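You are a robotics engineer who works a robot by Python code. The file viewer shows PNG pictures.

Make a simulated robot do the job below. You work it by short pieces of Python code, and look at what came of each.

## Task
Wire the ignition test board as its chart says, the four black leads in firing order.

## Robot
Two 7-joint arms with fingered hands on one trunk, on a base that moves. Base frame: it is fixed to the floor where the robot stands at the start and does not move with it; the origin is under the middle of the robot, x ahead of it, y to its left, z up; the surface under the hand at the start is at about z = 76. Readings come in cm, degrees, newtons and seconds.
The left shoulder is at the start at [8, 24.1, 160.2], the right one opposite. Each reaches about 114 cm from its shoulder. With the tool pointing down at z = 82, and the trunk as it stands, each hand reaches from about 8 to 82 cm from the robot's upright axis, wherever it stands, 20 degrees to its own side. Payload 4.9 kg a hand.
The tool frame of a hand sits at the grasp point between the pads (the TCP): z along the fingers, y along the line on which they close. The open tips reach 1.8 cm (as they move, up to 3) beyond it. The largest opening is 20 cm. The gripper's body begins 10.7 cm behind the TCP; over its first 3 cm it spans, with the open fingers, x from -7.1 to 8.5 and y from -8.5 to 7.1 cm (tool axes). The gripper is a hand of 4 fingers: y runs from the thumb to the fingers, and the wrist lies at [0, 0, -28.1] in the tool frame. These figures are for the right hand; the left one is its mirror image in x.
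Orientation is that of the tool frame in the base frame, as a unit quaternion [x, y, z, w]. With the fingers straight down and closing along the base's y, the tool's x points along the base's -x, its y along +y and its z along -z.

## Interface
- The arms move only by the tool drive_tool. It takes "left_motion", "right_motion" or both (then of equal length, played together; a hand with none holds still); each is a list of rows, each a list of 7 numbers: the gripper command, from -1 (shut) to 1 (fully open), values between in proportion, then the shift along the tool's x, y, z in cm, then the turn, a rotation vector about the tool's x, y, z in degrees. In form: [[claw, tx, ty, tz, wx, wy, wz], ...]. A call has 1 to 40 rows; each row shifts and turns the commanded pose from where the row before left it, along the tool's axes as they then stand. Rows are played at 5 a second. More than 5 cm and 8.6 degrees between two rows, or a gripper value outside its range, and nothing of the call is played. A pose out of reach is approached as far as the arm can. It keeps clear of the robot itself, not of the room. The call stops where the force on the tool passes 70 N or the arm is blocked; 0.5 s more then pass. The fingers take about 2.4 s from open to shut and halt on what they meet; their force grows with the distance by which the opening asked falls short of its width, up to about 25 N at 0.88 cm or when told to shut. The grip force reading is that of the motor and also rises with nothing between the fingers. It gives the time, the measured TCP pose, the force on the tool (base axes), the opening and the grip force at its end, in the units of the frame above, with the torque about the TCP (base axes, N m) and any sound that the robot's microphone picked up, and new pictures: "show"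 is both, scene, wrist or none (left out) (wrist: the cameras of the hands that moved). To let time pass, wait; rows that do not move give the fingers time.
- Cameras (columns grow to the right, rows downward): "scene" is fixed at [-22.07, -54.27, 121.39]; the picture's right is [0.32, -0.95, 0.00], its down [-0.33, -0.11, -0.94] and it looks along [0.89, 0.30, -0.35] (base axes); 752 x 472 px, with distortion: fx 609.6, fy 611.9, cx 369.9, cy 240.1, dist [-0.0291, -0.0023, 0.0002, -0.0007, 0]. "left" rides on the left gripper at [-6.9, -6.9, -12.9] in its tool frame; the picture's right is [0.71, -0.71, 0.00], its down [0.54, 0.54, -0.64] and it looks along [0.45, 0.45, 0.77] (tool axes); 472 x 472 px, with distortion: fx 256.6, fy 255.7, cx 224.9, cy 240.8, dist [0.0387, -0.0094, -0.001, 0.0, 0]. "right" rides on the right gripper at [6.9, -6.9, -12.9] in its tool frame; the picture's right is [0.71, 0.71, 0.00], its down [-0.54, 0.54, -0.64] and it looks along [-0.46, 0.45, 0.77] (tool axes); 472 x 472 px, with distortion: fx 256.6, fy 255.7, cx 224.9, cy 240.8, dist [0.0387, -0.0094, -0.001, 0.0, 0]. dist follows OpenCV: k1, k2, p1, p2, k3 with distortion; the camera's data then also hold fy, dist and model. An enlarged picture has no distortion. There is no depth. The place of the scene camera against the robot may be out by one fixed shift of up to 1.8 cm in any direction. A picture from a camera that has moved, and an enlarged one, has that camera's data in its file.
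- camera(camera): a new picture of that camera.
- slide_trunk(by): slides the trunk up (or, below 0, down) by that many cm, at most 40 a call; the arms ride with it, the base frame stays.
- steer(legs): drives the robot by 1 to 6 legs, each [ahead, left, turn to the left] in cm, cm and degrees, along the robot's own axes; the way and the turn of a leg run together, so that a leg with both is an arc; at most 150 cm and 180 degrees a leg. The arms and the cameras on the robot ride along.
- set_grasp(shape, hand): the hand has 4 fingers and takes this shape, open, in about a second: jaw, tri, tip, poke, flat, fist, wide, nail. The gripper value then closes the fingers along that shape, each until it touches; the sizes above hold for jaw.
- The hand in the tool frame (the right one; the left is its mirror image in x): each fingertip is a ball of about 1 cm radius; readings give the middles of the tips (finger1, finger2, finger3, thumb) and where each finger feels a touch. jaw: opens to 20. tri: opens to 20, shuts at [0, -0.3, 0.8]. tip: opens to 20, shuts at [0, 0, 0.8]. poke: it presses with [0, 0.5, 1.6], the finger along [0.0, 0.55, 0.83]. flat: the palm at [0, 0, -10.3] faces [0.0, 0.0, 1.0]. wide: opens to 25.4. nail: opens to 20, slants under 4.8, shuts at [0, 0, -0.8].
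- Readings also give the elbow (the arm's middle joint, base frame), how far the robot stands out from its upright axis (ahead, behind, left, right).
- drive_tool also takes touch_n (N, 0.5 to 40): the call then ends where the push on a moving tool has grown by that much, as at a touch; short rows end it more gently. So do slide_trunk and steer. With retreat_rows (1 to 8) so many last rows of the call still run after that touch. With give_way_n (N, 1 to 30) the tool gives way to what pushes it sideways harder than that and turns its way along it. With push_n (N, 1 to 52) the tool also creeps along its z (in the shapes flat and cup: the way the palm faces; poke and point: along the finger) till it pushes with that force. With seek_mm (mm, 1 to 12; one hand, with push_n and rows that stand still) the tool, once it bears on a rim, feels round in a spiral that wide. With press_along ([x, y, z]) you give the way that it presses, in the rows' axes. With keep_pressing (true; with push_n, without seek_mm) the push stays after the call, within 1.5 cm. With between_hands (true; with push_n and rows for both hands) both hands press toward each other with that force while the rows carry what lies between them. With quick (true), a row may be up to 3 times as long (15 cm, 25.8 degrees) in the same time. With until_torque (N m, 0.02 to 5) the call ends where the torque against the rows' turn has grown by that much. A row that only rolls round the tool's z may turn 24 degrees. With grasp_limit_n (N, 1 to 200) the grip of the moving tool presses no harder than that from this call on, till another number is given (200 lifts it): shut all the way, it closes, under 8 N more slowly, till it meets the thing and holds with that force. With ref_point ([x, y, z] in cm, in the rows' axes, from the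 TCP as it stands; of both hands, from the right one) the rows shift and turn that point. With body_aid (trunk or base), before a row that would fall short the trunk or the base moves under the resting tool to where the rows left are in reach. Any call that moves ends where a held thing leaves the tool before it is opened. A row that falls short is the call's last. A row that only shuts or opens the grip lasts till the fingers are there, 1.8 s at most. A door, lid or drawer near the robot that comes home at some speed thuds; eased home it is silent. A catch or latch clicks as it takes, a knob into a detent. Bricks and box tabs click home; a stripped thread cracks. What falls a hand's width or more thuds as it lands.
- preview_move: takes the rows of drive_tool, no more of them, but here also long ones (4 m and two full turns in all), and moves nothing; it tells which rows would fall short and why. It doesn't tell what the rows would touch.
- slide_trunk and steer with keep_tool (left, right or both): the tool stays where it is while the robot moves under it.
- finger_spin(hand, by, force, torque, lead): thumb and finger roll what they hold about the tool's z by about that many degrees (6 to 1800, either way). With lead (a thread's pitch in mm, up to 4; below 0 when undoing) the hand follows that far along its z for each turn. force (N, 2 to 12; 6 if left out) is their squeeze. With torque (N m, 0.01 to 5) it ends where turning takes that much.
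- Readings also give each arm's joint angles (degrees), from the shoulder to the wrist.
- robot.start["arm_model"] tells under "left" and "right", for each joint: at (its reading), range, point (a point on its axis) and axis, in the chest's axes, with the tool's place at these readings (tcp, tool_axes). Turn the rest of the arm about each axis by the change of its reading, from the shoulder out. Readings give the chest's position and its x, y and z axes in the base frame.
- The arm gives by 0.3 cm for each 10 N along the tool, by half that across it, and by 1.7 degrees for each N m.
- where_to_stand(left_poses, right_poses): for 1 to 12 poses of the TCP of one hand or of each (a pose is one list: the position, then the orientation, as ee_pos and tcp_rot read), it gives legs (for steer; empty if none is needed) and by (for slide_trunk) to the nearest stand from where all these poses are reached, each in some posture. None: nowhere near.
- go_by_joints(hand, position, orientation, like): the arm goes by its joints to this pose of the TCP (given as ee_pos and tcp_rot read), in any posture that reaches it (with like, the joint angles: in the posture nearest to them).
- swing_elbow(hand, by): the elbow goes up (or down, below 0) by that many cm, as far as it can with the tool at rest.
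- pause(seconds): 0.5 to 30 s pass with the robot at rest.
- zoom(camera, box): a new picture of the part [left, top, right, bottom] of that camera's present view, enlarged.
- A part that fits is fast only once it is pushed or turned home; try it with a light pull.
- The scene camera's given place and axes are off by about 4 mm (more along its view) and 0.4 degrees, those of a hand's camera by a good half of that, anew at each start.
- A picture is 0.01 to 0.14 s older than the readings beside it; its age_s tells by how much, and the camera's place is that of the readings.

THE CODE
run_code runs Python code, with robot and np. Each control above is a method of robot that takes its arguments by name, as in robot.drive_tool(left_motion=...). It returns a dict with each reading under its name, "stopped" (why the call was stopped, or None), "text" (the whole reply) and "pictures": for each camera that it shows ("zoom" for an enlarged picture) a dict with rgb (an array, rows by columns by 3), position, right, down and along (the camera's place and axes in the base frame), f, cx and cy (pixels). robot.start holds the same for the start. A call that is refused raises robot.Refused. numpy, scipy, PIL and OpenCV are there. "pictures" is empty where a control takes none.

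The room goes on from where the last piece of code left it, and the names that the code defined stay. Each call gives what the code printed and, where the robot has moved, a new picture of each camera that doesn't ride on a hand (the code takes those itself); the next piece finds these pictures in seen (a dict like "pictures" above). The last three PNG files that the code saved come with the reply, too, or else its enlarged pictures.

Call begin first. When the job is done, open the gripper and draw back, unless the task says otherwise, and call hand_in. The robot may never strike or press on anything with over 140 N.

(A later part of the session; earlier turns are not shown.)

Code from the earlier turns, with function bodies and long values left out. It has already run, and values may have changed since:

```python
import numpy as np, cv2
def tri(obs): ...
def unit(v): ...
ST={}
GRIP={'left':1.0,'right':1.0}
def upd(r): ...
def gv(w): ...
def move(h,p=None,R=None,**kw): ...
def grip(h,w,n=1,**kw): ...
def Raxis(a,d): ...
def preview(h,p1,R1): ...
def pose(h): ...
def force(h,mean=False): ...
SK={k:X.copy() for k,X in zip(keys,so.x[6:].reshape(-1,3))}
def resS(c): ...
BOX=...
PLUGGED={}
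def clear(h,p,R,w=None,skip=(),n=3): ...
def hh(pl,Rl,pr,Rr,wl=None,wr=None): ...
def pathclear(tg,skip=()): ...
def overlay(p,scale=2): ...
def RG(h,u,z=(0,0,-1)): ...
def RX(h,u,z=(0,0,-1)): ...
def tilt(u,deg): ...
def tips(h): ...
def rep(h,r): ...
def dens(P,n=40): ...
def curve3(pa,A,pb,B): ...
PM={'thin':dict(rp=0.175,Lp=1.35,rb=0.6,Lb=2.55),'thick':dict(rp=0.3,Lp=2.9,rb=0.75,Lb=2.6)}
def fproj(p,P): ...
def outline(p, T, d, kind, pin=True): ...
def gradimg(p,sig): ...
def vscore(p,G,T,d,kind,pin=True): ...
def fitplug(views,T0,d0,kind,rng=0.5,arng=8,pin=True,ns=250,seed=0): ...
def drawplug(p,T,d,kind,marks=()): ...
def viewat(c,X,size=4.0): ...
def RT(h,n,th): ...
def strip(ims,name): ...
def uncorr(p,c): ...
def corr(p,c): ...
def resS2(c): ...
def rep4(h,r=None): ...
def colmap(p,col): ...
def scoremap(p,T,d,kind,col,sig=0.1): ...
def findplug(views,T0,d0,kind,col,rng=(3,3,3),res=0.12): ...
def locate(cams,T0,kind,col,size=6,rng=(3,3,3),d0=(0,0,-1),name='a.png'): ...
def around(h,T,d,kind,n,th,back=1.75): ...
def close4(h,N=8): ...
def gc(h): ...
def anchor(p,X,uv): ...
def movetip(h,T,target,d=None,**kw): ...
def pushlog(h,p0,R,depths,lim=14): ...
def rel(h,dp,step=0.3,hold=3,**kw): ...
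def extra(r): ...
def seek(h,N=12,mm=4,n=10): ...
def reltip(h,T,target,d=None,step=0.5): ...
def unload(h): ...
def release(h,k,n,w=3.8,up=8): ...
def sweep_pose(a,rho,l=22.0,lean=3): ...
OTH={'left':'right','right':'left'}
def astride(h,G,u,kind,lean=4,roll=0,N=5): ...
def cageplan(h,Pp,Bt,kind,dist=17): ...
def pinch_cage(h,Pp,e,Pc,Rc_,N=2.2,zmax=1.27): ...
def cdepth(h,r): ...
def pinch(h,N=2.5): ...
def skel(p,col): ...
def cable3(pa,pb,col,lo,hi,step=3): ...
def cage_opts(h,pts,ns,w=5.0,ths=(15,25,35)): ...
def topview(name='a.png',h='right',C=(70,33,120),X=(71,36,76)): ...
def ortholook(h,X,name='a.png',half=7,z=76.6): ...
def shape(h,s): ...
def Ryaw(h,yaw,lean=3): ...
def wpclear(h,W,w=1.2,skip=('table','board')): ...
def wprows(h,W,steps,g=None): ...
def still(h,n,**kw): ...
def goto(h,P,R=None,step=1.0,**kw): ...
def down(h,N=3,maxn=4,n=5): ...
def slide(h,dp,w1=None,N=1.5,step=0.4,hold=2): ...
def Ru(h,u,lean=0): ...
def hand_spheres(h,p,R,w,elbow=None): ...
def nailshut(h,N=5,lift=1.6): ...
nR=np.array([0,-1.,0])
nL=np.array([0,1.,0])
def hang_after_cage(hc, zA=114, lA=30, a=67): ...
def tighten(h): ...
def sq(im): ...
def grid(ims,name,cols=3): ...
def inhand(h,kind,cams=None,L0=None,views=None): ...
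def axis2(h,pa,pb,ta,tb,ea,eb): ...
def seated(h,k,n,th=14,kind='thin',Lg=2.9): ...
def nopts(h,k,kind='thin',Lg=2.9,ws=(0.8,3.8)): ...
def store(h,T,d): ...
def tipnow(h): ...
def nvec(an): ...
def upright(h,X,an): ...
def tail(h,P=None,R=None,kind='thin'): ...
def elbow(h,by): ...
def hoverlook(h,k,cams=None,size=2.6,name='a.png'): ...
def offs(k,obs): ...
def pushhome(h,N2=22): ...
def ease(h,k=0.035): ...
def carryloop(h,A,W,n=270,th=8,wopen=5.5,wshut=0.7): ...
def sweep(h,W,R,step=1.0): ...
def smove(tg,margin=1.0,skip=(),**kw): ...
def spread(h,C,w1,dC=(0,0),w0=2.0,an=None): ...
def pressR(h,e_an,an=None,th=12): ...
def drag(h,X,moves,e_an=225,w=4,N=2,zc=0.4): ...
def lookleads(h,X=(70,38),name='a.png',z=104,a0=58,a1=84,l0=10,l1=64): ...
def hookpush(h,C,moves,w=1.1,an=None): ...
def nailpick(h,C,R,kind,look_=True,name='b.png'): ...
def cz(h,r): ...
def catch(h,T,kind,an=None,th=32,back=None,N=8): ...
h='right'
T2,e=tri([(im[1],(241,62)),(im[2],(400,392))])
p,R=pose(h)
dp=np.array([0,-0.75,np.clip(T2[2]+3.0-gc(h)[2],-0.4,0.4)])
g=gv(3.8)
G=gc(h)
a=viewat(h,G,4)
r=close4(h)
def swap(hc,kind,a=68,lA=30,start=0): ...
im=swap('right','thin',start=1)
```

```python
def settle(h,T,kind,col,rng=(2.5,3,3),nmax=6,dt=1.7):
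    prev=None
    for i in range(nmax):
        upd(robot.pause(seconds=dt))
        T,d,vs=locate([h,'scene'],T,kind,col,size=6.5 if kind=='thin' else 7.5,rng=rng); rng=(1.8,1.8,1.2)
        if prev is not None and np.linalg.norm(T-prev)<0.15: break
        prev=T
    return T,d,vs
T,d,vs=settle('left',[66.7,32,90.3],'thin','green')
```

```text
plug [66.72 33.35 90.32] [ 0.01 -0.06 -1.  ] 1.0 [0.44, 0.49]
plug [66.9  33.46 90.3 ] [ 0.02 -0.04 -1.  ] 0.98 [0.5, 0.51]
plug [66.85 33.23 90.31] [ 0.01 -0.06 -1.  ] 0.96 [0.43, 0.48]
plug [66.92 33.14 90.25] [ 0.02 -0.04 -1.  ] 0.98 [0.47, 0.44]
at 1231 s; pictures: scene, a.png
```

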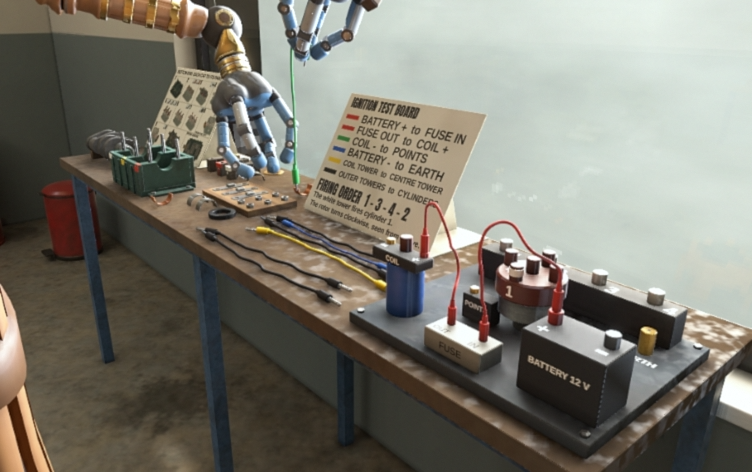

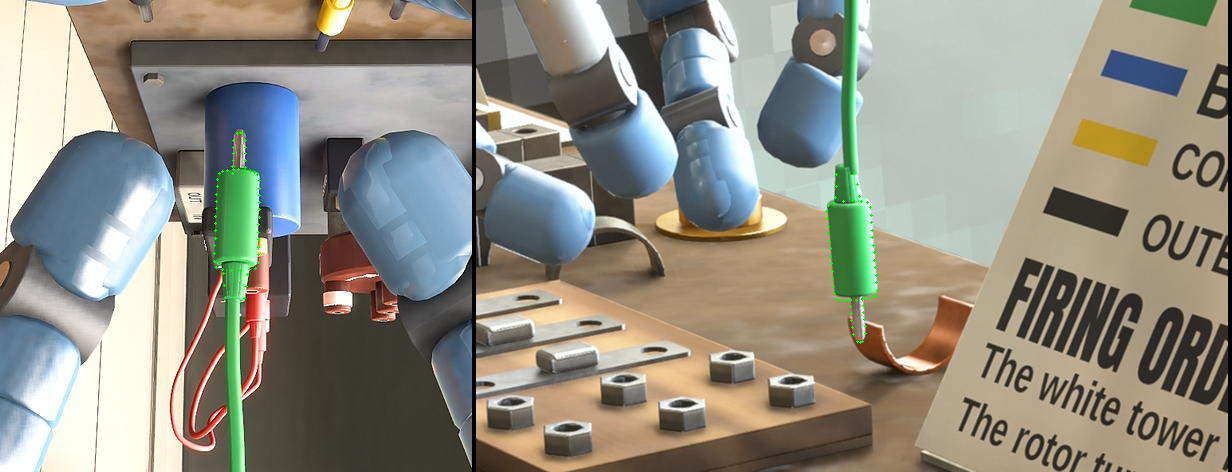

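```python
def catch(h,T,d,kind,an=None,th=32,back=None,N=8):
    an=an if an is not None else (270 if h=='right' else 90); n=nvec(an); back=back or (1.75 if kind=='thin' else 1.7)
    G=np.array(T)-unit(d)*(PM[kind]['Lp']+back); R=RT(h,n,th); P=G-0.75*R[:,2]
    W=[pose(h),(P+4*n,R),(P,R)]; assert wpclear(h,W,5.5,skip=())[0]>0.3 and hh(*((P,R)+pose('right') if h=='left' else pose('left')+(P,R)))>0.5
    r=upd(robot.drive_tool(**{h+'_motion':wprows(h,W,[2,1.2])+[[GRIP[h],0,0,0,0,0,0]]*2}))
    p,R_=pose(h); e=P-p; g=gv(3.7 if kind=='thin' else 4.0); GRIP[h]=g
    r=upd(robot.drive_tool(**{h+'_motion':[[g,*[float(x) for x in R_.T@np.clip(e,-0.6,0.6)],0,0,0]]+[[g,0,0,0,0,0,0]]*2}))
    a=viewat(h,G,4); r=close4(h,N); print('gc',gc(h),'G',G,ST['time'])
    return [drawplug(a,np.array(T),unit(d),kind),viewat(h,G,4),viewat('scene',G,4)],r
im,r=catch('left',[66.85,33.3,90.25],[0.015,-0.05,-1],'thin'); strip(im,'a.png')
```

```text
left p=[66.99 33.86 94.01] F=[-0.86 -0.52  0.  ] w=0.51 gf=5.9 [[-1.28, 0.05, 0.84], [-0.06, 1.48, 0.88], [1.35, -0.09, 0.88], [-0.04, -1.14, 0.86]] [[-0.54, 0.03, 0.86], [0.21, 0.73, 0.74], [0.69, 0.01, 0.73], [-0.02, -0.49, 0.97]]
gc [66.89 33.31 93.41] G [66.8  33.45 93.35] 1238.2
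at 1238 s; pictures: scene, a.png
```

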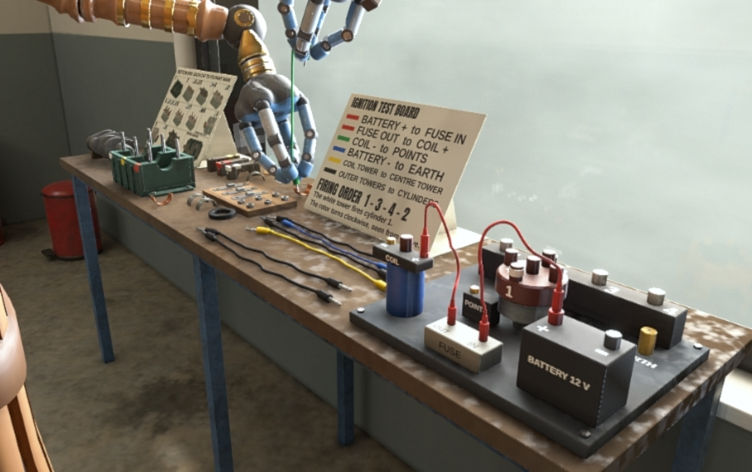

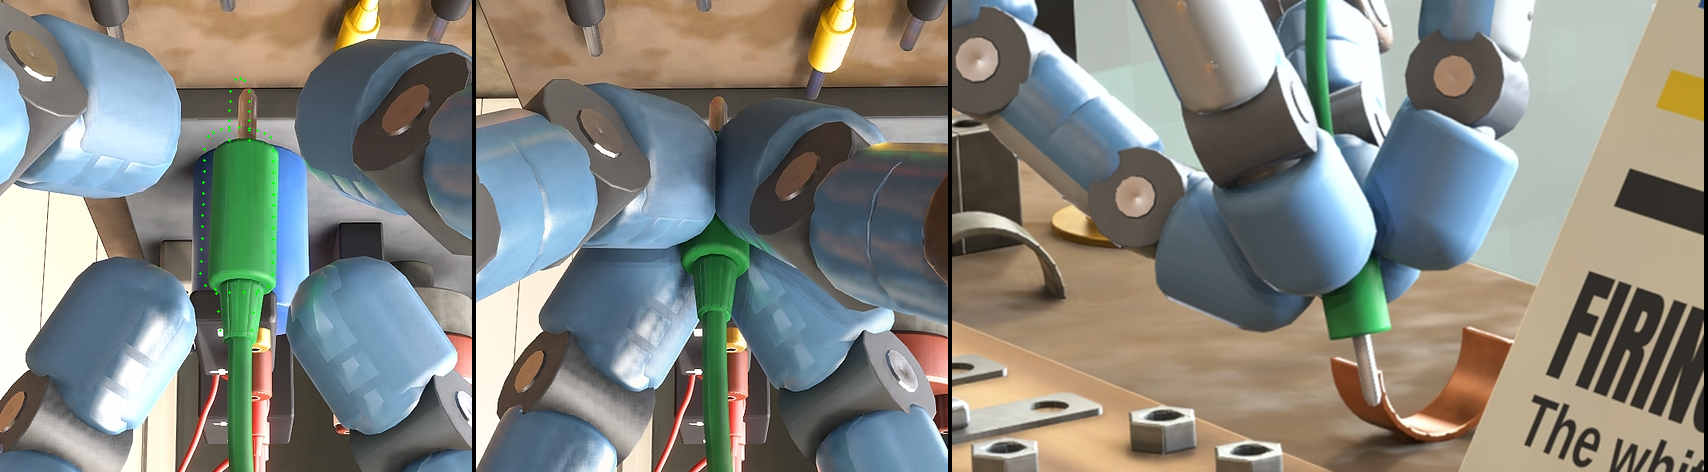

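```python
def sidebyside(kind,z=100):
    smove({'right':([66,21,z+2],RT('right',nR,20)),'left':([66,39,z-4],RT('left',nL,20))},step=1.5,verbose=False)
    tighten('right'); tighten('left')
    smove({'right':([66,19,z],RT('right',nR,14)),'left':([66,37,z],RT('left',nL,14))},step=1.5,hold=3,verbose=False)
    V={}
    for h in('right','left'):
        G=gc(h); V[h]=[viewat(c,G-[0,0,1 if kind=='thin' else 1.6],3.5 if kind=='thin' else 4.3) for c in(h,OTH[h],'scene')]; print(h,G); rep4(h)
    grid([p for h in V for p in V[h]],'a.png'); return V
V=sidebyside('thin')
```

```text
right p=[ 65.81  20.96 101.97] F=[ 0.23 -0.57  0.4 ] w=1.14 gf=25.1 [[1.64, 0.19, 0.69], [0.05, 0.75, 0.63], [-0.64, -0.11, 0.65], [0.03, -1.63, 0.65]] [[1.04, -0.18, 0.67], [0.21, 0.22, 0.61], [-0.1, -0.09, 0.6], [0.33, -1.05, 0.7]]
left p=[65.82 39.15 96.04] F=[-0.5   0.05 -0.2 ] w=0.51 gf=24.7 [[-1.1, -0.02, 0.67], [-0.12, 1.44, 0.96], [1.38, 0.0, 0.82], [-0.01, -0.99, 0.76]] [[-0.5, 0.02, 0.94], [0.07, 0.85, 0.82], [0.68, 0.11, 0.73], [0.11, -0.45, 0.89]]
right [66.07 18.7  99.08]
right p=[ 66.12  19.14 100.02] F=[-0.36 -0.57 -0.6 ] w=1.13 gf=25.1 [[1.64, 0.19, 0.69], [0.2, 0.76, 0.65], [-0.64, -0.11, 0.65], [0.03, -1.63, 0.65]] None
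left [65.78 36.67 99.35]
left p=[ 65.85  37.12 100.06] F=[-0.1   0.17  0.5 ] w=0.47 gf=24.3 [[-1.1, -0.02, 0.67], [-0.12, 1.44, 0.96], [1.38, 0.0, 0.82], [0.04, -0.98, 0.77]] None
at 1246 s; pictures: scene, a.png
```

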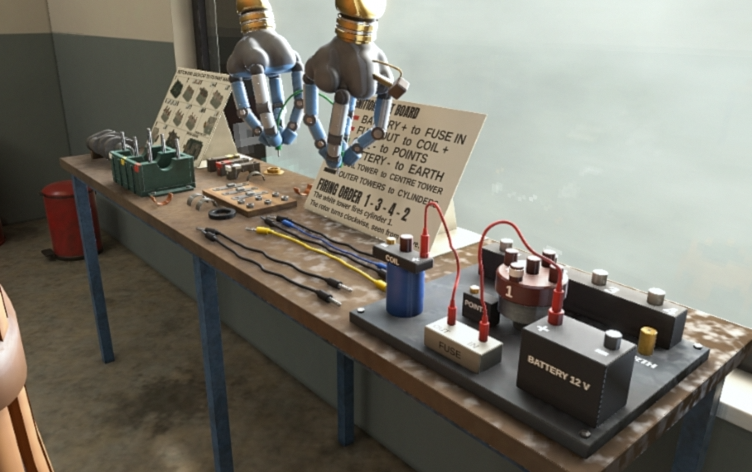

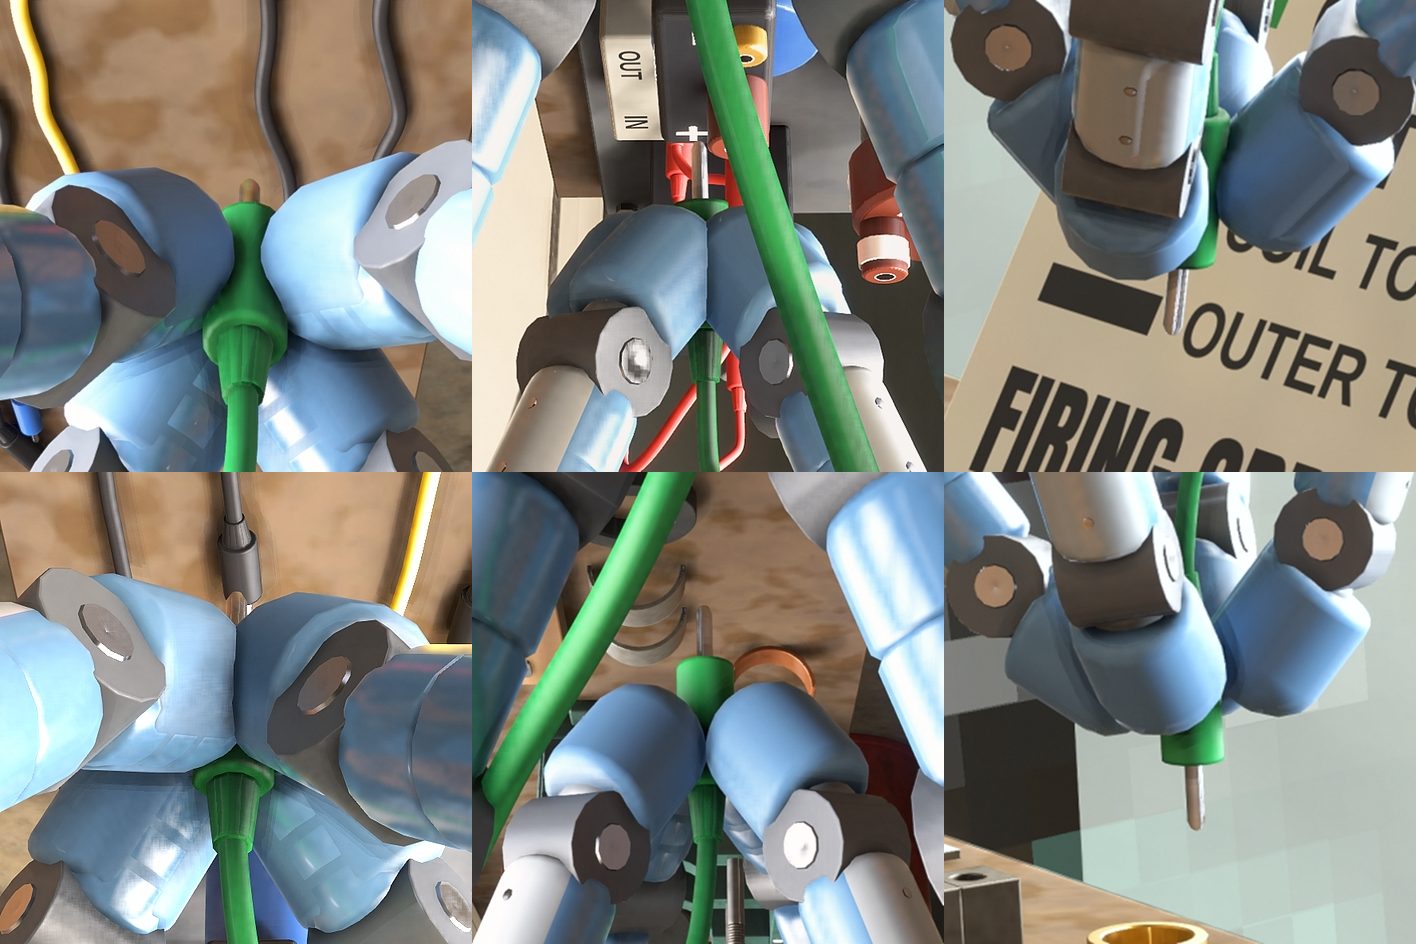

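```python
TR,dR=axis2('right',V['right'][0],V['right'][1],(250,183),(228,145),(241,392),(236,377))
TL,dL=axis2('left',V['left'][0],V['left'][1],(233,124),(230,137),(234,369),(234,362))
store('right',TR,dR); store('left',TL,dL)
def nopts(h,k,kind='thin',ws=(0.8,3.6),top=8):
    out=[]
    for an in range(0,360,10):
        P,R=upright(h,np.array(SK[k])-[0,0,PM[kind]['Lp']],an)
        c=[clear(h,P+[0,0,0.5*i],R,w,skip=(k,'loop1','loop2'),n=1)[0] for i,w in enumerate(ws)]
        lp=min(v for v,kk in clear(h,P,R,ws[1],n=99) if kk.startswith('loop'))
        out.append((an,c,lp))
    for o in sorted(sorted(out,key=lambda o:-min(o[1][0][0],o[1][1][0]))[:top]): print(h,k,o)
for h in('left','right'):
    for k in('coil-','pts'): nopts(h,k)
```

```text
right tip [65.85 19.27 96.3 ] [0.01 0.01] tail [ 66.    18.68 100.99] [0. 0.] len 4.73 d [-0.03  0.12 -0.99] tip-gc [-0.22  0.57 -2.78]
left tip [65.81 36.8  96.09] [0.08 0.08] tail [ 65.79  36.74 100.82] [0.04 0.04] len 4.73 d [ 0.01  0.01 -1.  ] tip-gc [ 0.03  0.13 -3.26]
right TIP [ 0.76 -0.38  3.63] AX [ 0.11 -0.07  0.99]
left TIP [-0.48 -0.43  3.93] AX [-0.18 -0.18  0.97]
left coil- (0, [(0.74, 'coilT'), (0.79, 'coilT')], 1.17)
left coil- (70, [(0.76, 'coilT'), (0.75, 'coilT')], 2.37)
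left coil- (80, [(0.94, 'coilT'), (1.03, 'coilT')], 3.25)
left coil- (90, [(0.99, 'coilT'), (1.12, 'coilT')], 2.94)
left coil- (100, [(0.82, 'coilT'), (0.83, 'coilT')], 2.23)
left coil- (110, [(0.68, 'coilT'), (0.62, 'coilT')], 1.63)
left coil- (160, [(0.64, 'coilT'), (0.63, 'coilT')], 0.67)
left coil- (170, [(0.77, 'coilT'), (0.84, 'coilT')], 1.09)
left pts (20, [(-0.12, 'dist'), (-0.38, 'dist')], 0.08)
left pts (30, [(0.14, 'dist'), (-0.22, 'dist')], -0.4)
left pts (40, [(-0.06, 'dist'), (-0.6, 'dist')], -0.75)
left pts (120, [(-0.72, 'plug_coil+'), (-0.48, 'plug_coil+')], -2.78)
left pts (130, [(0.54, 'plug_coil+'), (-0.05, 'dist')], -3.51)
left pts (140, [(0.33, 'dist'), (-0.44, 'dist')], -3.85)
left pts (150, [(0.09, 'dist'), (-0.7, 'dist')], -3.74)
left pts (210, [(-0.28, 'tL'), (-0.37, 'tL')], -3.75)
right coil- (0, [(0.74, 'coilT'), (0.5, 'coilT')], 1.21)
right coil- (10, [(0.7, 'coilT'), (0.57, 'coilT')], 0.59)
right coil- (90, [(0.38, 'coilT'), (0.59, 'coilT')], 1.56)
right coil- (160, [(0.32, 'coilT'), (0.34, 'coilT')], 0.68)
right coil- (170, [(0.55, 'coilT'), (0.48, 'coilT')], 1.58)
right coil- (250, [(0.65, 'coilT'), (0.29, 'coilT')], 0.39)
right coil- (260, [(0.92, 'coilT'), (0.72, 'coilT')], 1.41)
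right coil- (270, [(0.88, 'coilT'), (0.62, 'coilT')], 0.79)
right pts (20, [(-0.49, 'tL'), (-0.53, 'tL')], -1.25)
right pts (30, [(0.26, 'tL'), (0.02, 'dist')], -1.63)
right pts (40, [(-0.08, 'dist'), (-0.6, 'dist')], -1.84)
right pts (120, [(0.09, 'dist'), (-0.28, 'dist')], -2.03)
right pts (200, [(-0.6, 'tL'), (-0.56, 'tL')], -2.53)
right pts (210, [(-0.16, 'dist'), (-0.49, 'dist')], -2.64)
right pts (290, [(-0.64, 'tL'), (-0.45, 'tL')], -1.45)
right pts (300, [(-0.2, 'tw'), (-0.17, 'dist')], -1.77)
at 1246 s; pictures: none, as the robot has not moved
```

```python
def cablelen(tg,kind='thin'):
    return round(np.linalg.norm(tail('left',*tg['left'],kind=kind)-tail('right',*tg['right'],kind=kind)),1)
k='coil-'; S=np.array(SK[k])
tg1={'right':upright('right',S+[0,1.5,7],260),'left':upright('left',[70,26,96],85)}
tg2={'right':upright('right',S+[0,0,1.2],260),'left':upright('left',[70,24.5,93],85)}
print(cablelen(tg1),cablelen(tg2))
smove(tg1,step=1.5,verbose=False); smove(tg2,step=1,hold=3,margin=0.5,verbose=False)
vs=hoverlook('right',k,size=2.2)
```

```text
17.4 17.7
right hole score 183.9 uv [249.   214.72] at [67.33  7.43 88.47] tip-hole [ 0.13 -0.06  1.14] tip uv [236.11 267.69]
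scene hole score 32.0 uv [372.47 249.04] at [67.93  7.93 88.47] tip-hole [-0.47 -0.56  1.14] tip uv [374.53 198.  ]
left hole score 149.2 uv [231.08 203.44] at [67.39  7.91 88.47] tip-hole [ 0.07 -0.54  1.14] tip uv [235.67 258.74]
at 1250 s; pictures: scene, a.png
```

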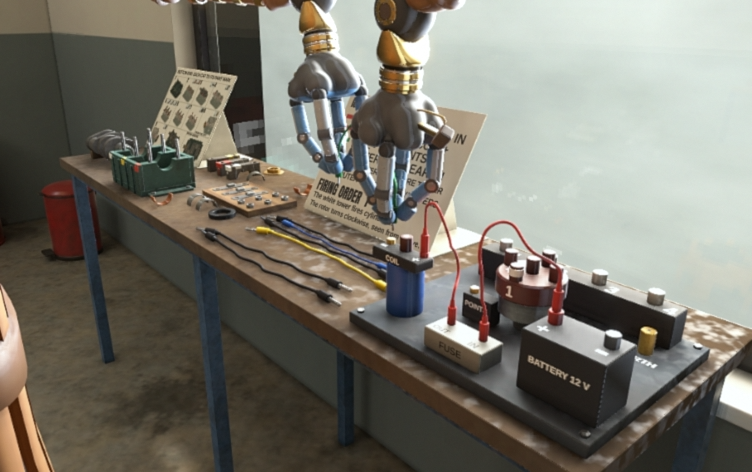

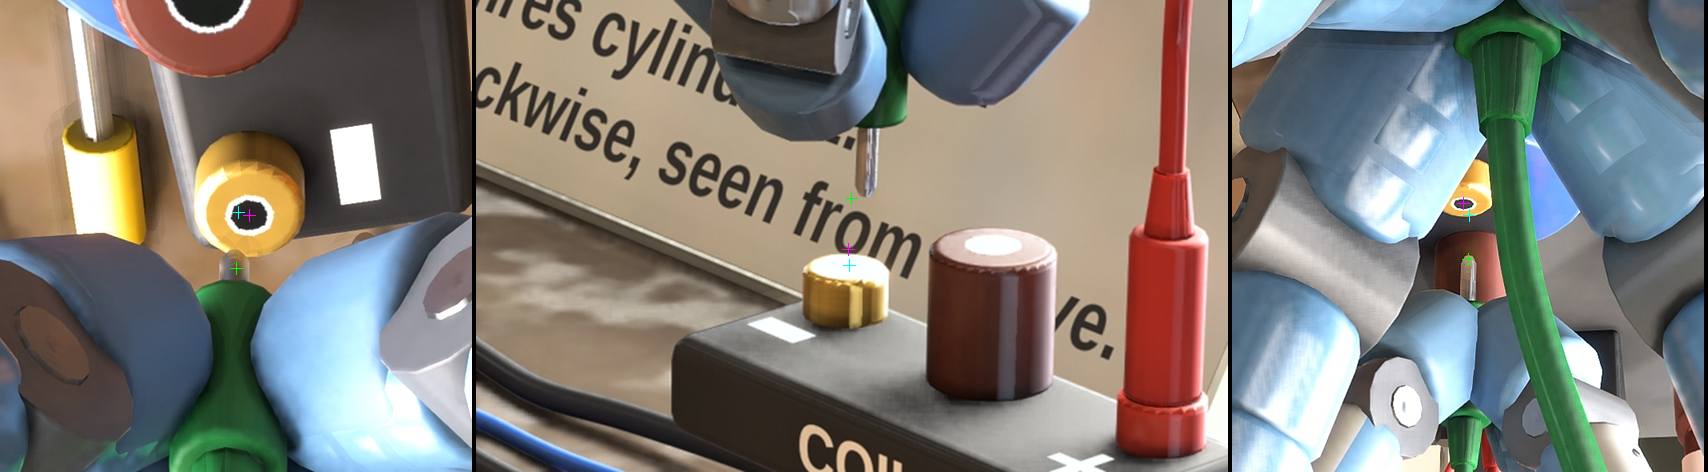

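```python
def pushhome(h,N2=20):
    z0=pose(h)[0][2]; r=seek(h,N=12,mm=4); snap='snap' in r['text']
    for i in range(3):
        if snap: break
        if np.linalg.norm(force(h)[:2])>2.0:
            r=ease(h); snap='snap' in r['text']
            if snap: break
        if z0-pose(h)[0][2]<0.9: break
        r=seek(h,N=N2+2*i,mm=0); snap='snap' in r['text']
    print('sank',round(z0-pose(h)[0][2],2),'snap',snap,'tip',tipnow(h)[0]); rep4(h,r); return snap
def align(h,e,zh=0.5):
    p0=pose(h)[0]; want=np.array([-e[0],-e[1],zh-e[2]]); rel(h,want,hold=3)
    res=want-(pose(h)[0]-p0); res[2]=0
    if np.linalg.norm(res)>0.1: rel(h,res,hold=3)
e=offs(k,[(vs[0],(249,215),(235,257)),(vs[1],(370,266),(391,195)),(vs[2],(231,203),(236,257))])
align('right',e)
vs=hoverlook('right',k,size=2,name='b.png')
ok=pushhome('right')
strip([viewat('scene',S+[0,0,1.5],3),viewat('left',S+[0,0,1],3)],'a.png')
```

```text
tip-socket [ 0.12 -0.31  1.27] [0.02 0.02 0.01]
rel [-0.12  0.31 -0.77] got [-0.21  0.23 -0.79] F [ 0.11  0.16 -0.3 ] 
rel [0.1  0.08 0.  ] got [-0.04  0.12  0.12] F [ 0.05 -0.14 -0.28] 
right hole score 173.8 uv [237.56 236.63] at [67.39  7.69 88.47] tip-hole [-0.18  0.04  0.47] tip uv [252.27 260.41]
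scene hole score 31.4 uv [387.38 229.84] at [67.95  7.93 88.47] tip-hole [-0.74 -0.2   0.47] tip uv [361.99 215.94]
left hole score 153.1 uv [237.5  221.46] at [67.39  7.89 88.47] tip-hole [-0.18 -0.16  0.47] tip uv [230.06 243.23]
seek [ 0.19  0.07 -2.09] [-0.55  0.72  0.2 ] 1258.7 ['the right tool went since the first touch: [0.12, 0.05, -0.7]', 'heard: snap', 'stopped in row 10 (right hand): it sank and bears again, or is held from two sides; the commanded pose is now the measured one']
sank 2.09 snap True tip [67.39  7.68 86.86]
right p=[67.63  8.09 90.56] F=[-0.55  0.72  0.2 ] w=1.13 gf=25.1 [[1.61, 0.31, 0.74], [0.2, 0.76, 0.65], [-0.52, -0.24, 0.58], [0.04, -1.47, 0.73]] [[1.14, -0.11, 0.7], [0.14, 0.08, 0.52], [-0.09, -0.11, 0.58], [0.25, -1.0, 0.75]]
at 1259 s; pictures: scene, b.png, a.png
```

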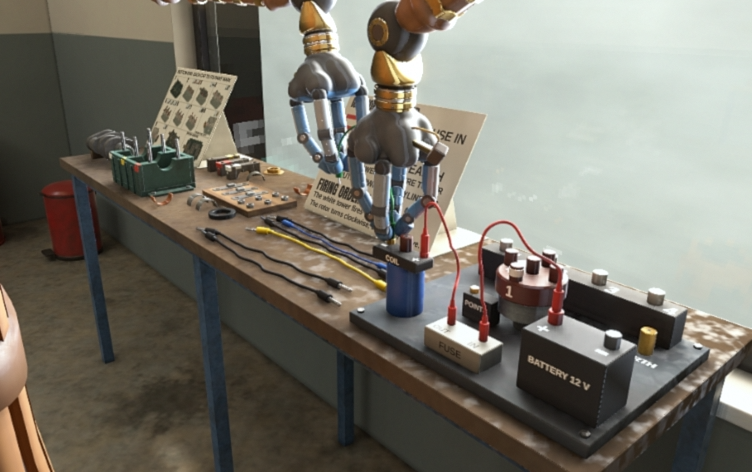

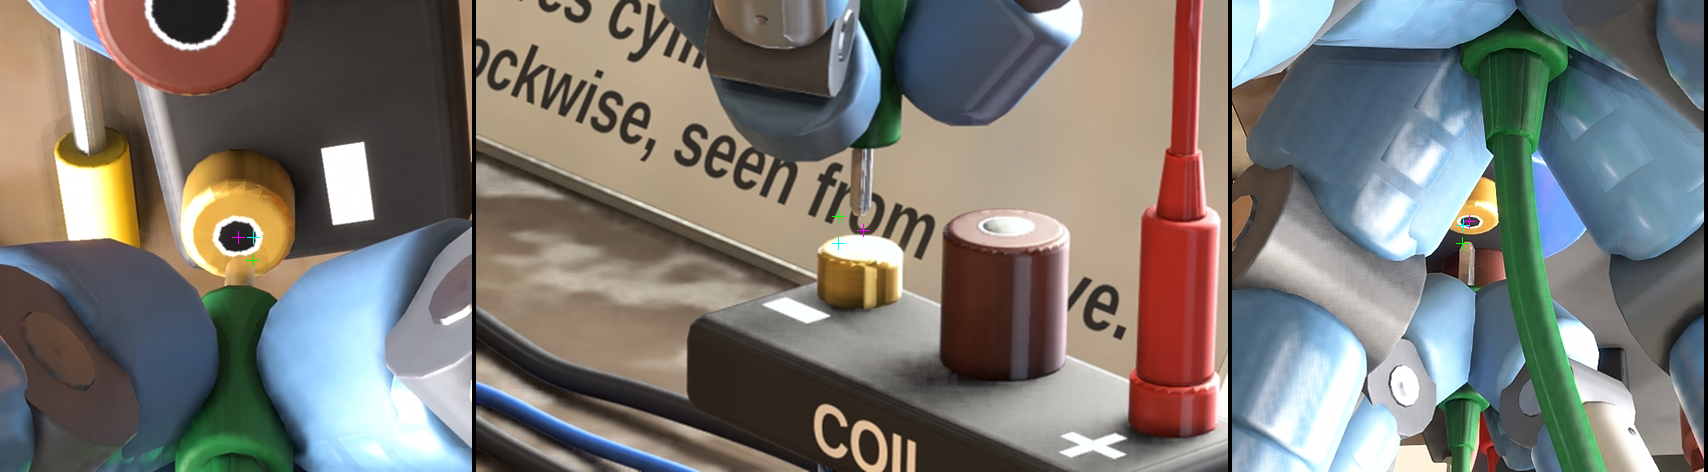

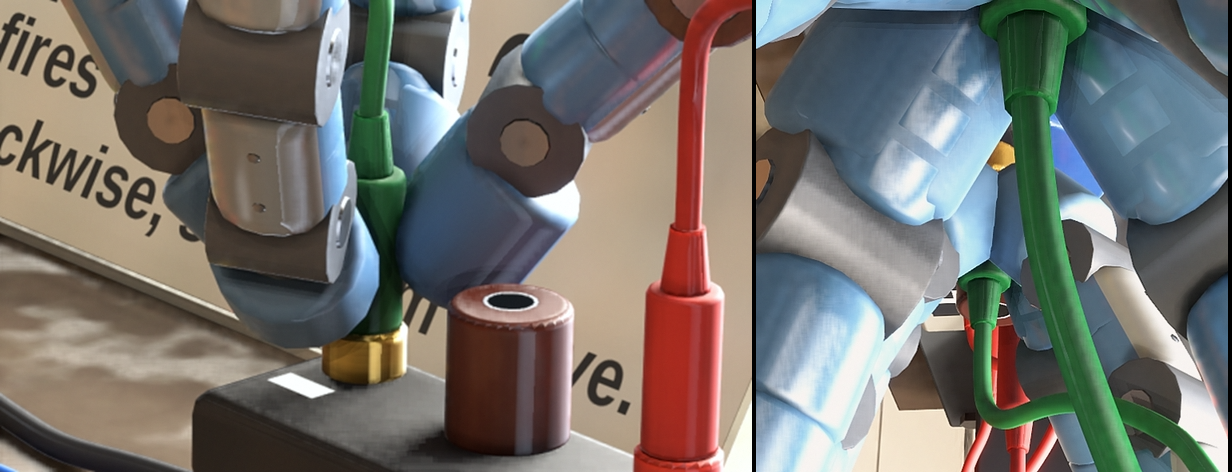

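```python
def release(h,k,drift,w=3.6,up=10,kind='thin',side=(0,0,0)):
    unload(h); grip(h,2.2 if kind=='thin' else 2.5,n=3); rel(h,np.array([0,0,0.5])+side,hold=0); PLUGGED[k]=True
    if w>2.6: grip(h,w,n=3)
    p,R=pose(h); r=move(h,p+[0,0,3.2]+side,None,step=1,verbose=False,touch_n=5)
    if r['stopped']: return r
    if w<=2.6: grip(h,3.8,n=3)
    r=move(h,p+[0,0,up]+np.array(drift),None,step=1.5,hold=1,touch_n=4); return r
r=release('right','coil-',[0,-1,0],up=13)
a=viewat('scene',[67,5,95],13)
print(force('left'))
if not r['stopped']:
    smove({'right':([64,-8,110],RT('right',nvec(255),20))},step=3,verbose=False)
    smove({'right':([62,-26,106],RT('right',nvec(240),20))},step=3,verbose=False)
strip([a,viewat('scene',[70,2,92],13)],'a.png')
```

```text
rel [0.  0.  0.5] got [-0.03 -0.04  0.55] F [-0.34 -0.21  1.2 ] 
right p=[ 67.81   6.99 104.1 ] F=[ 0.48 -0.41  0.2 ] w=3.61 gf=0.1 q=[27.9, 84.7, -119.2, 117.2, 66.9, -62.2, -28.5] err=0.20cm 0.0deg
[-0.67 -0.05  0.4 ]
right p=[ 62.03 -25.57 105.67] F=[-0.34 -0.21  0.  ] w=3.61 gf=0.1 q=[80.0, 94.8, -131.5, 130.1, 65.4, -35.7, -49.1] err=0.55cm 0.4deg
at 1273 s; pictures: scene, a.png
```

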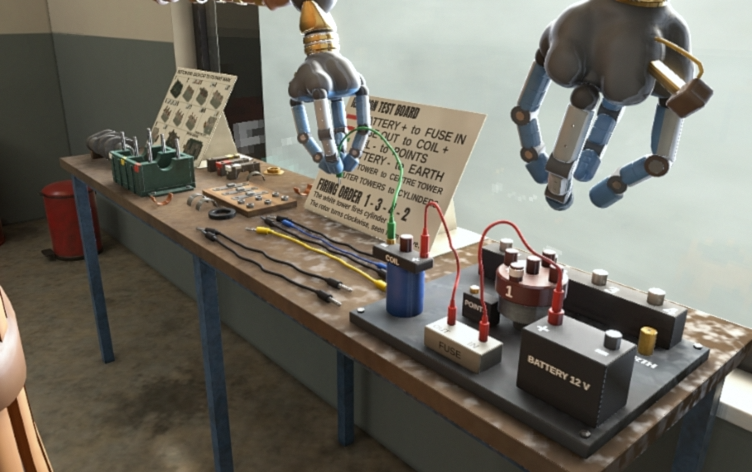

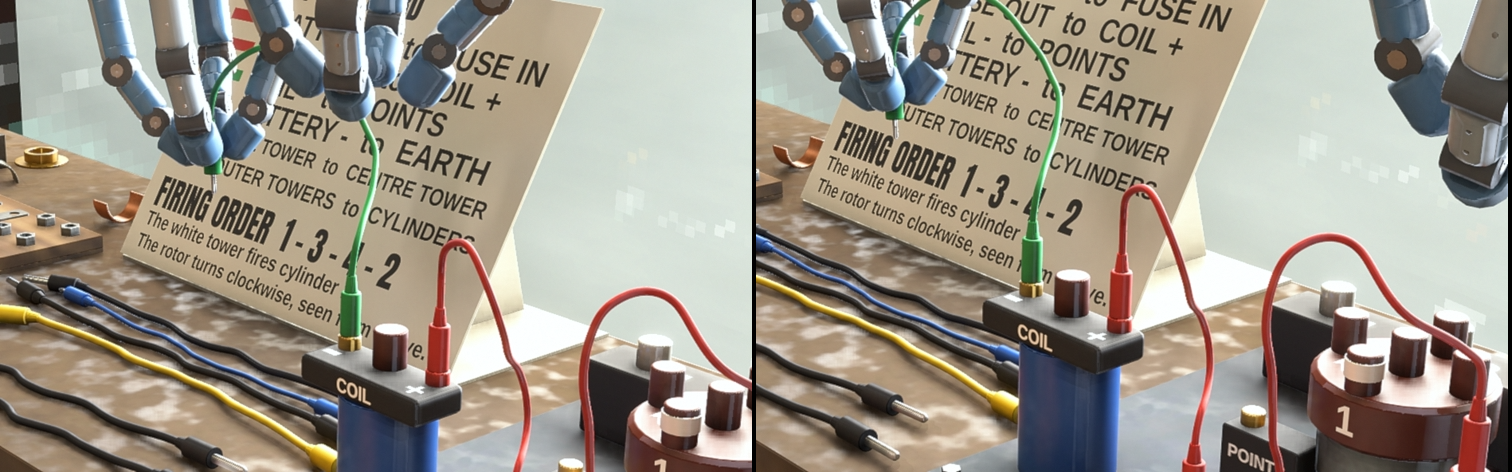

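```python
h='left'; k='pts'; S=np.array(SK[k]); F=np.array(SK['coil-'])+[0,0,3.6]
W=[upright(h,[76,16,93],70),upright(h,[79,6,92],50),upright(h,[76.5,-2,91],30),upright(h,S+[0,0.5,5],30),upright(h,S+[0,0.1,1.2],30)]
for w in W: print(round(np.linalg.norm(tail(h,*w)-F),1),clear(h,*w,0.8))
print(wpclear(h,[pose(h)]+W,0.8,skip=('loop2',)),preview(h,*W[-1])['text'][:100])
for w in W[:3]: smove({h:w},step=1.5,ang=5,verbose=False,skip=('loop2',),margin=0.5)
a=viewat('scene',[70,2,92],13)
for w in W[3:]:
    r=smove({h:w},step=1,hold=2,verbose=False,skip=('loop2',),margin=0.1,touch_n=4); print(force(h),r['stopped'])
vs=hoverlook(h,k,size=2.2); strip([a,viewat('scene',[70,2,92],13)],'b.png')
```

```text
13.5 [(10.36, 'plug_coil-'), (12.02, 'plate'), (12.05, 'coil-')]
12.6 [(8.31, 'loop2'), (9.2, 'plug_coil-'), (10.22, 'coilT')]
13.5 [(3.78, 'loop2'), (5.84, 'tL'), (6.69, 'plug_coil+')]
12.8 [(0.1, 'loop2'), (2.68, 'tL'), (3.46, 'plug_coil+')]
13.6 [(0.1, 'loop2'), (0.94, 'tL'), (1.26, 'dist')]
(0.94, 'tL [74.1 -3.8 91.6] f=1.00') every row is in reach
left fingertips at the last pose, as now bent (base frame): [[62.1, -41.1, 87.
[ 0.7  -0.39 -0.8 ] None
[-0.1  -0.41 -0.2 ] None
left hole score 167.8 uv [241.77 208.24] at [73.75 -4.4  82.68] tip-hole [-0.09  0.19  1.02] tip uv [224.44 264.13]
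scene hole score 3.1 uv [339.59 275.08] at [72.95 -4.26 82.68] tip-hole [0.71 0.05 1.02] tip uv [371.7  202.42]
right hole score 62.1 uv [238.97 222.66] at [73.61 -4.34 82.68] tip-hole [0.05 0.13 1.02] tip uv [239.73 250.93]
at 1285 s; pictures: scene, a.png, b.png
```

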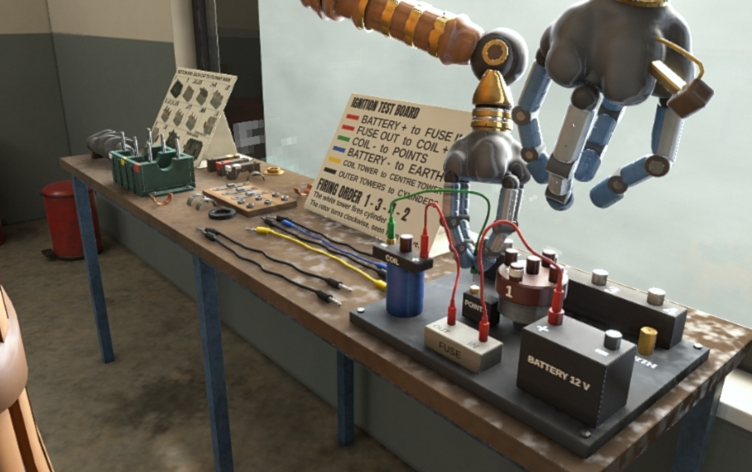

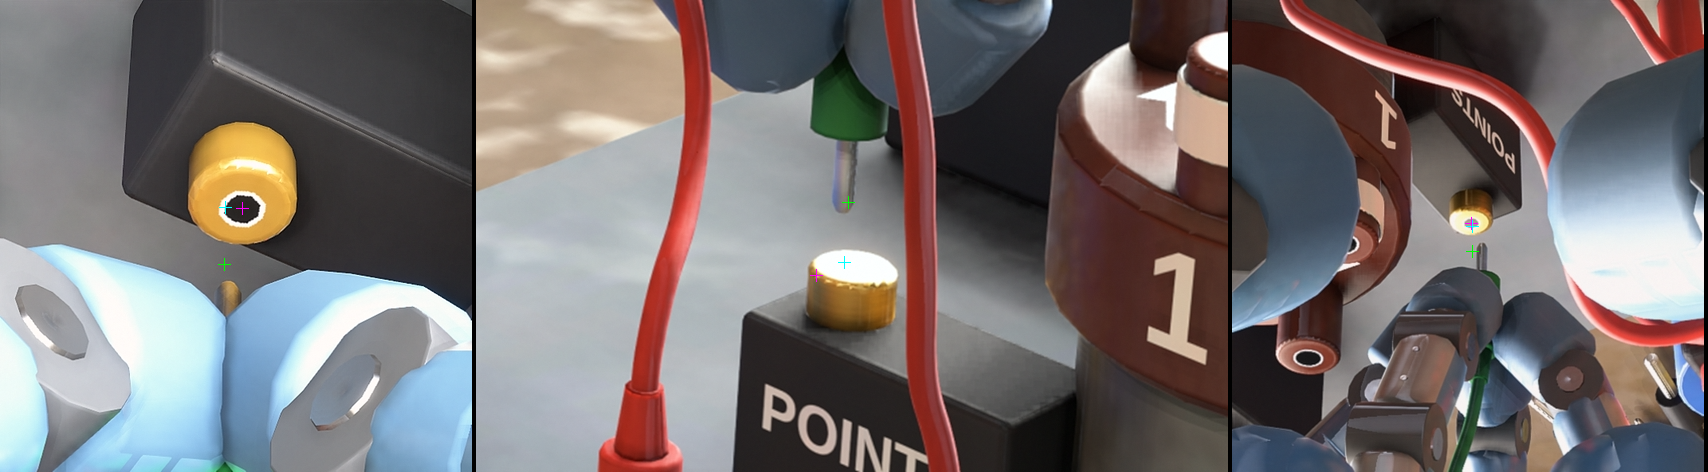

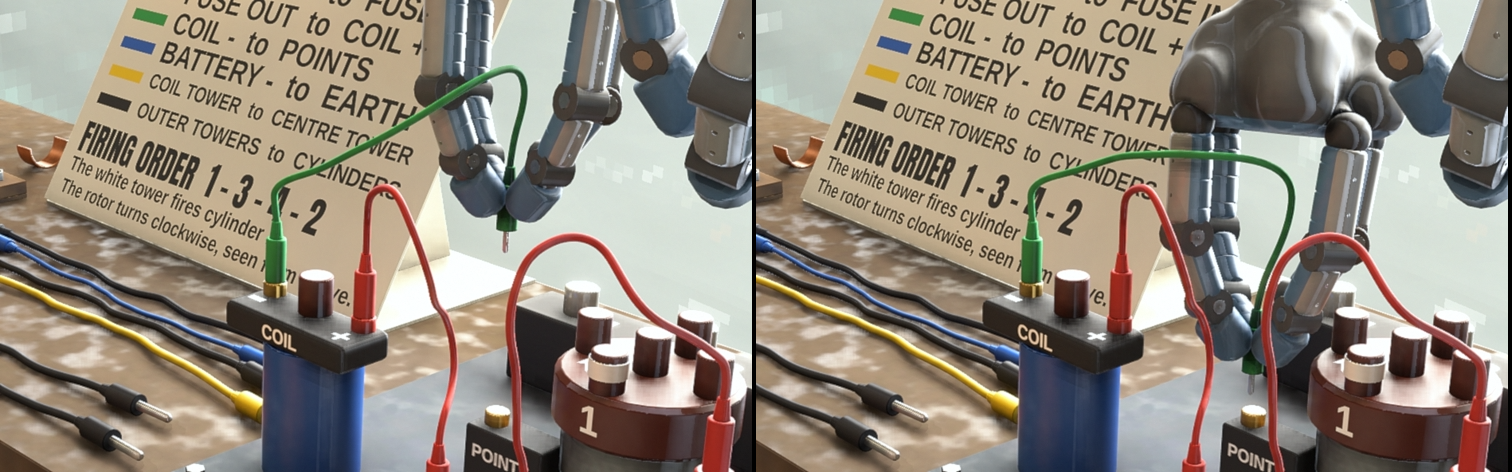

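```python
e=offs(k,[(vs[0],(242,208),(230,287)),(vs[1],(376,262),(366,210)),(vs[2],(239,223),(250,245))])
align('left',e)
vs=hoverlook('left',k,size=2,name='b.png')
ok=pushhome('left')
strip([viewat('scene',S+[0,0,1.5],3.5),viewat('right',S+[0,0,1],3.5)],'a.png')
```

```text
tip-socket [-0.38 -0.04  1.04] [0.01 0.02 0.03]
rel [ 0.38  0.04 -0.54] got [ 0.23  0.   -0.51] F [0.05 0.15 0.26] 
rel [0.15 0.03 0.  ] got [ 0.19 -0.01  0.01] F [-0.14  0.18  0.04] 
left hole score 146.1 uv [230.68 224.41] at [73.79 -4.32 82.68] tip-hole [0.3  0.1  0.52] tip uv [235.11 235.28]
scene hole score 3.4 uv [330.19 265.68] at [72.95 -4.26 82.68] tip-hole [1.14 0.04 0.52] tip uv [378.99 215.18]
right hole score 79.0 uv [244.45 222.9 ] at [73.63 -4.34 82.68] tip-hole [0.46 0.12 0.52] tip uv [233.75 242.65]
seek [-0.24 -0.14 -1.36] [ 0.47 -1.35  1.4 ] 1298.0 ['the left tool went since the first touch: [-0.13, 0.09, -0.5]', 'stopped in row 10 (left hand): it sank and bears again, or is held from two sides; the commanded pose is now the measured one']
seek [ 0.05  0.04 -0.57] [-1.81  1.83 20.3 ] 1300.2 ['heard: snap']
sank 1.93 snap True tip [73.85 -4.37 81.28]
left p=[74.23 -4.17 85.24] F=[-1.81  1.83 20.3 ] w=0.47 gf=24.5 [[-1.12, 0.01, 0.67], [-0.12, 1.53, 0.85], [1.35, 0.0, 0.86], [0.02, -0.88, 0.61]] [[-0.46, 0.17, 0.77], [0.06, 0.95, 0.8], [0.68, 0.09, 0.81], [-0.01, -0.31, 0.73]]
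at 1300 s; pictures: scene, b.png, a.png
```

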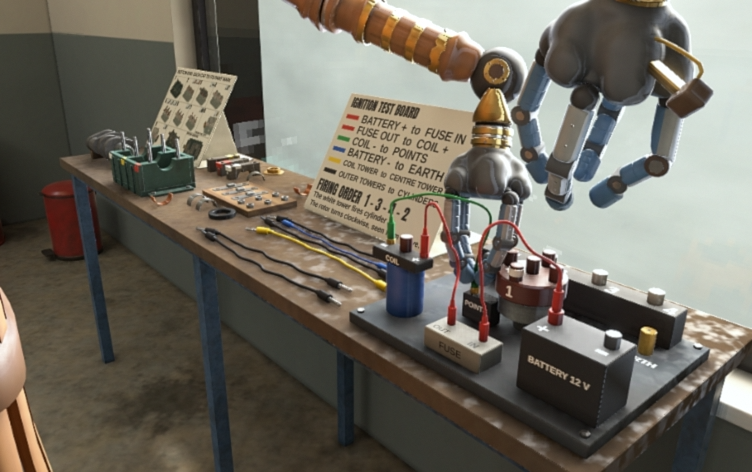

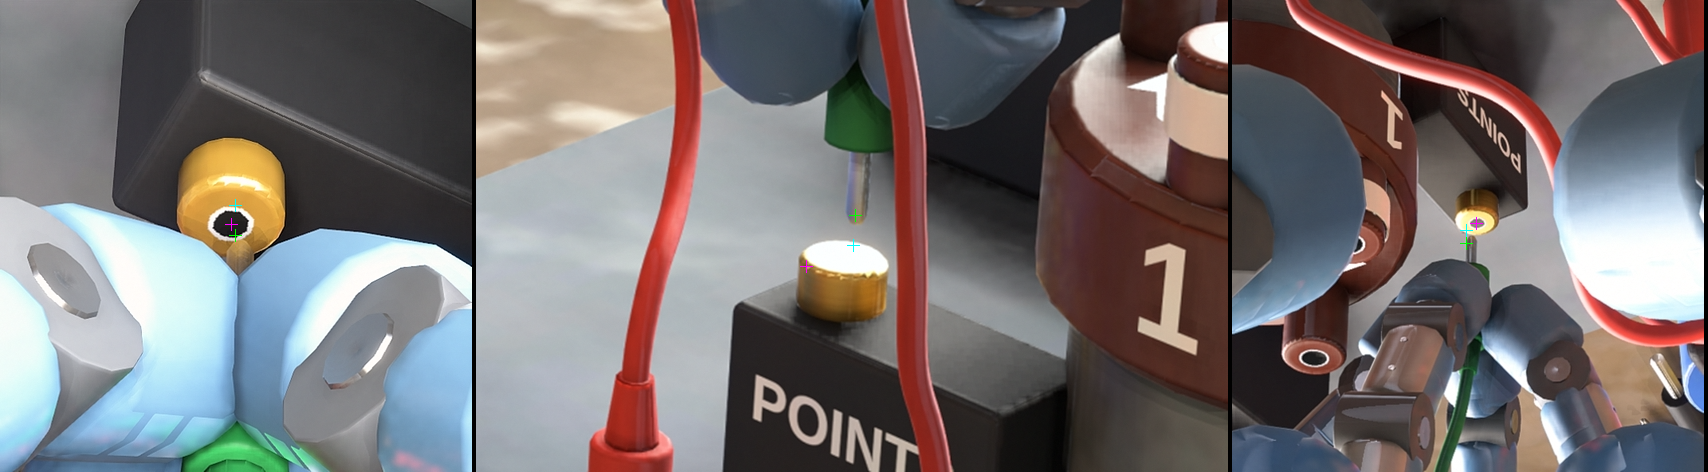

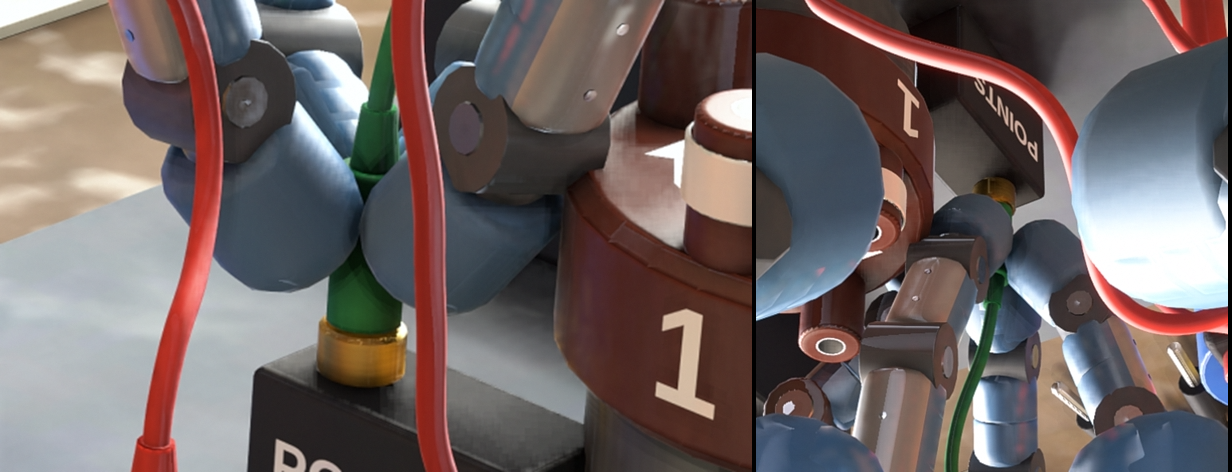

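```python
r=release('left','pts',[3,1.5,0],w=2.4,up=13,side=np.array([-0.05,0.2,0]))
a=viewat('scene',[70,2,92],13)
if not r['stopped']:
    p,R=pose('left'); smove({'left':(p+[2,3,9],R)},step=2,verbose=False,touch_n=4,skip=('loop2',))
strip([a,viewat('scene',[70,2,92],13)],'a.png')
```

```text
rel [0.  0.  0.6] got [-0.04  0.    0.05] F [-0.16  0.8   3.26] 
rel [-0.05  0.2   0.5 ] got [-0.08  0.01  0.3 ] F [-2.89  2.46  0.5 ] 
left p=[77.24 -2.43 98.39] F=[-0.51 -0.89  0.1 ] w=3.82 gf=0.0 q=[12.6, 61.4, -92.6, 75.9, 77.8, -79.5, -131.9] err=0.26cm 0.0deg
at 1315 s; pictures: scene, a.png
```

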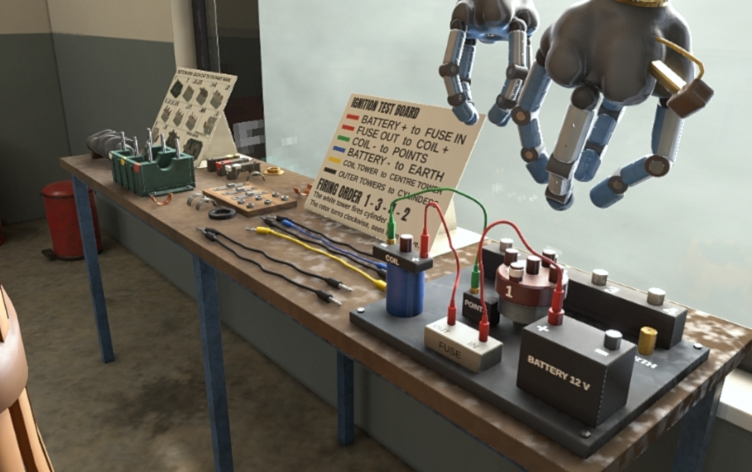

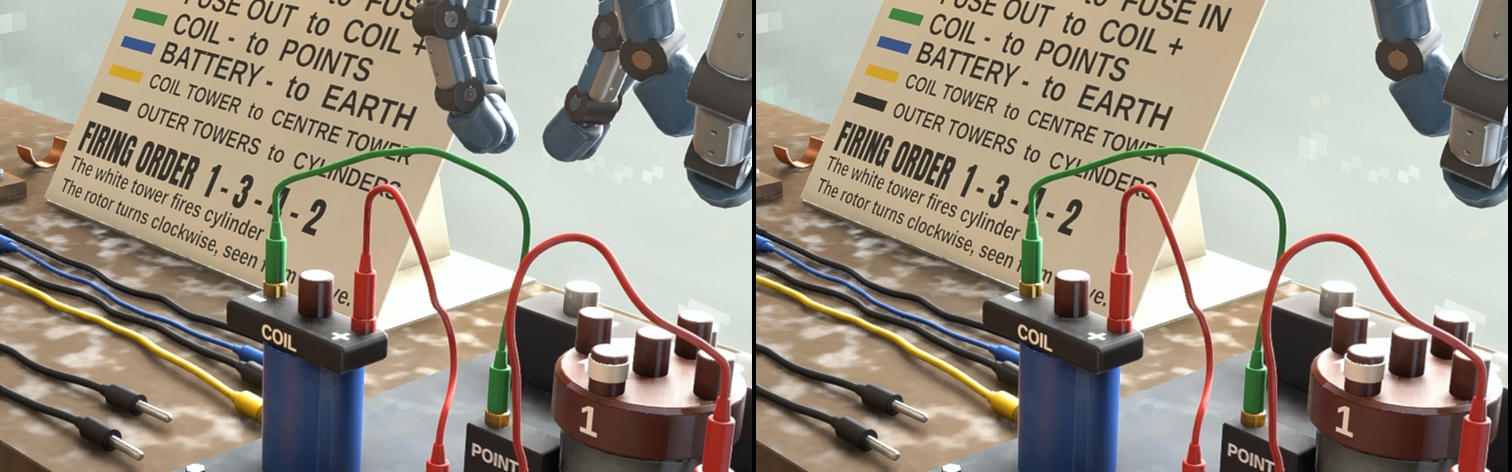

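```python
BOX['loop3']=([66.5,-6,88],[75.5,8,99])
smove({'left':([72,25,110],RT('left',nvec(70),14))},step=3,verbose=False)
p=lookleads('left',(72,42),a0=56,a1=88,l0=8,l1=66)
```

```text
at 1323 s; pictures: scene, a.png
```

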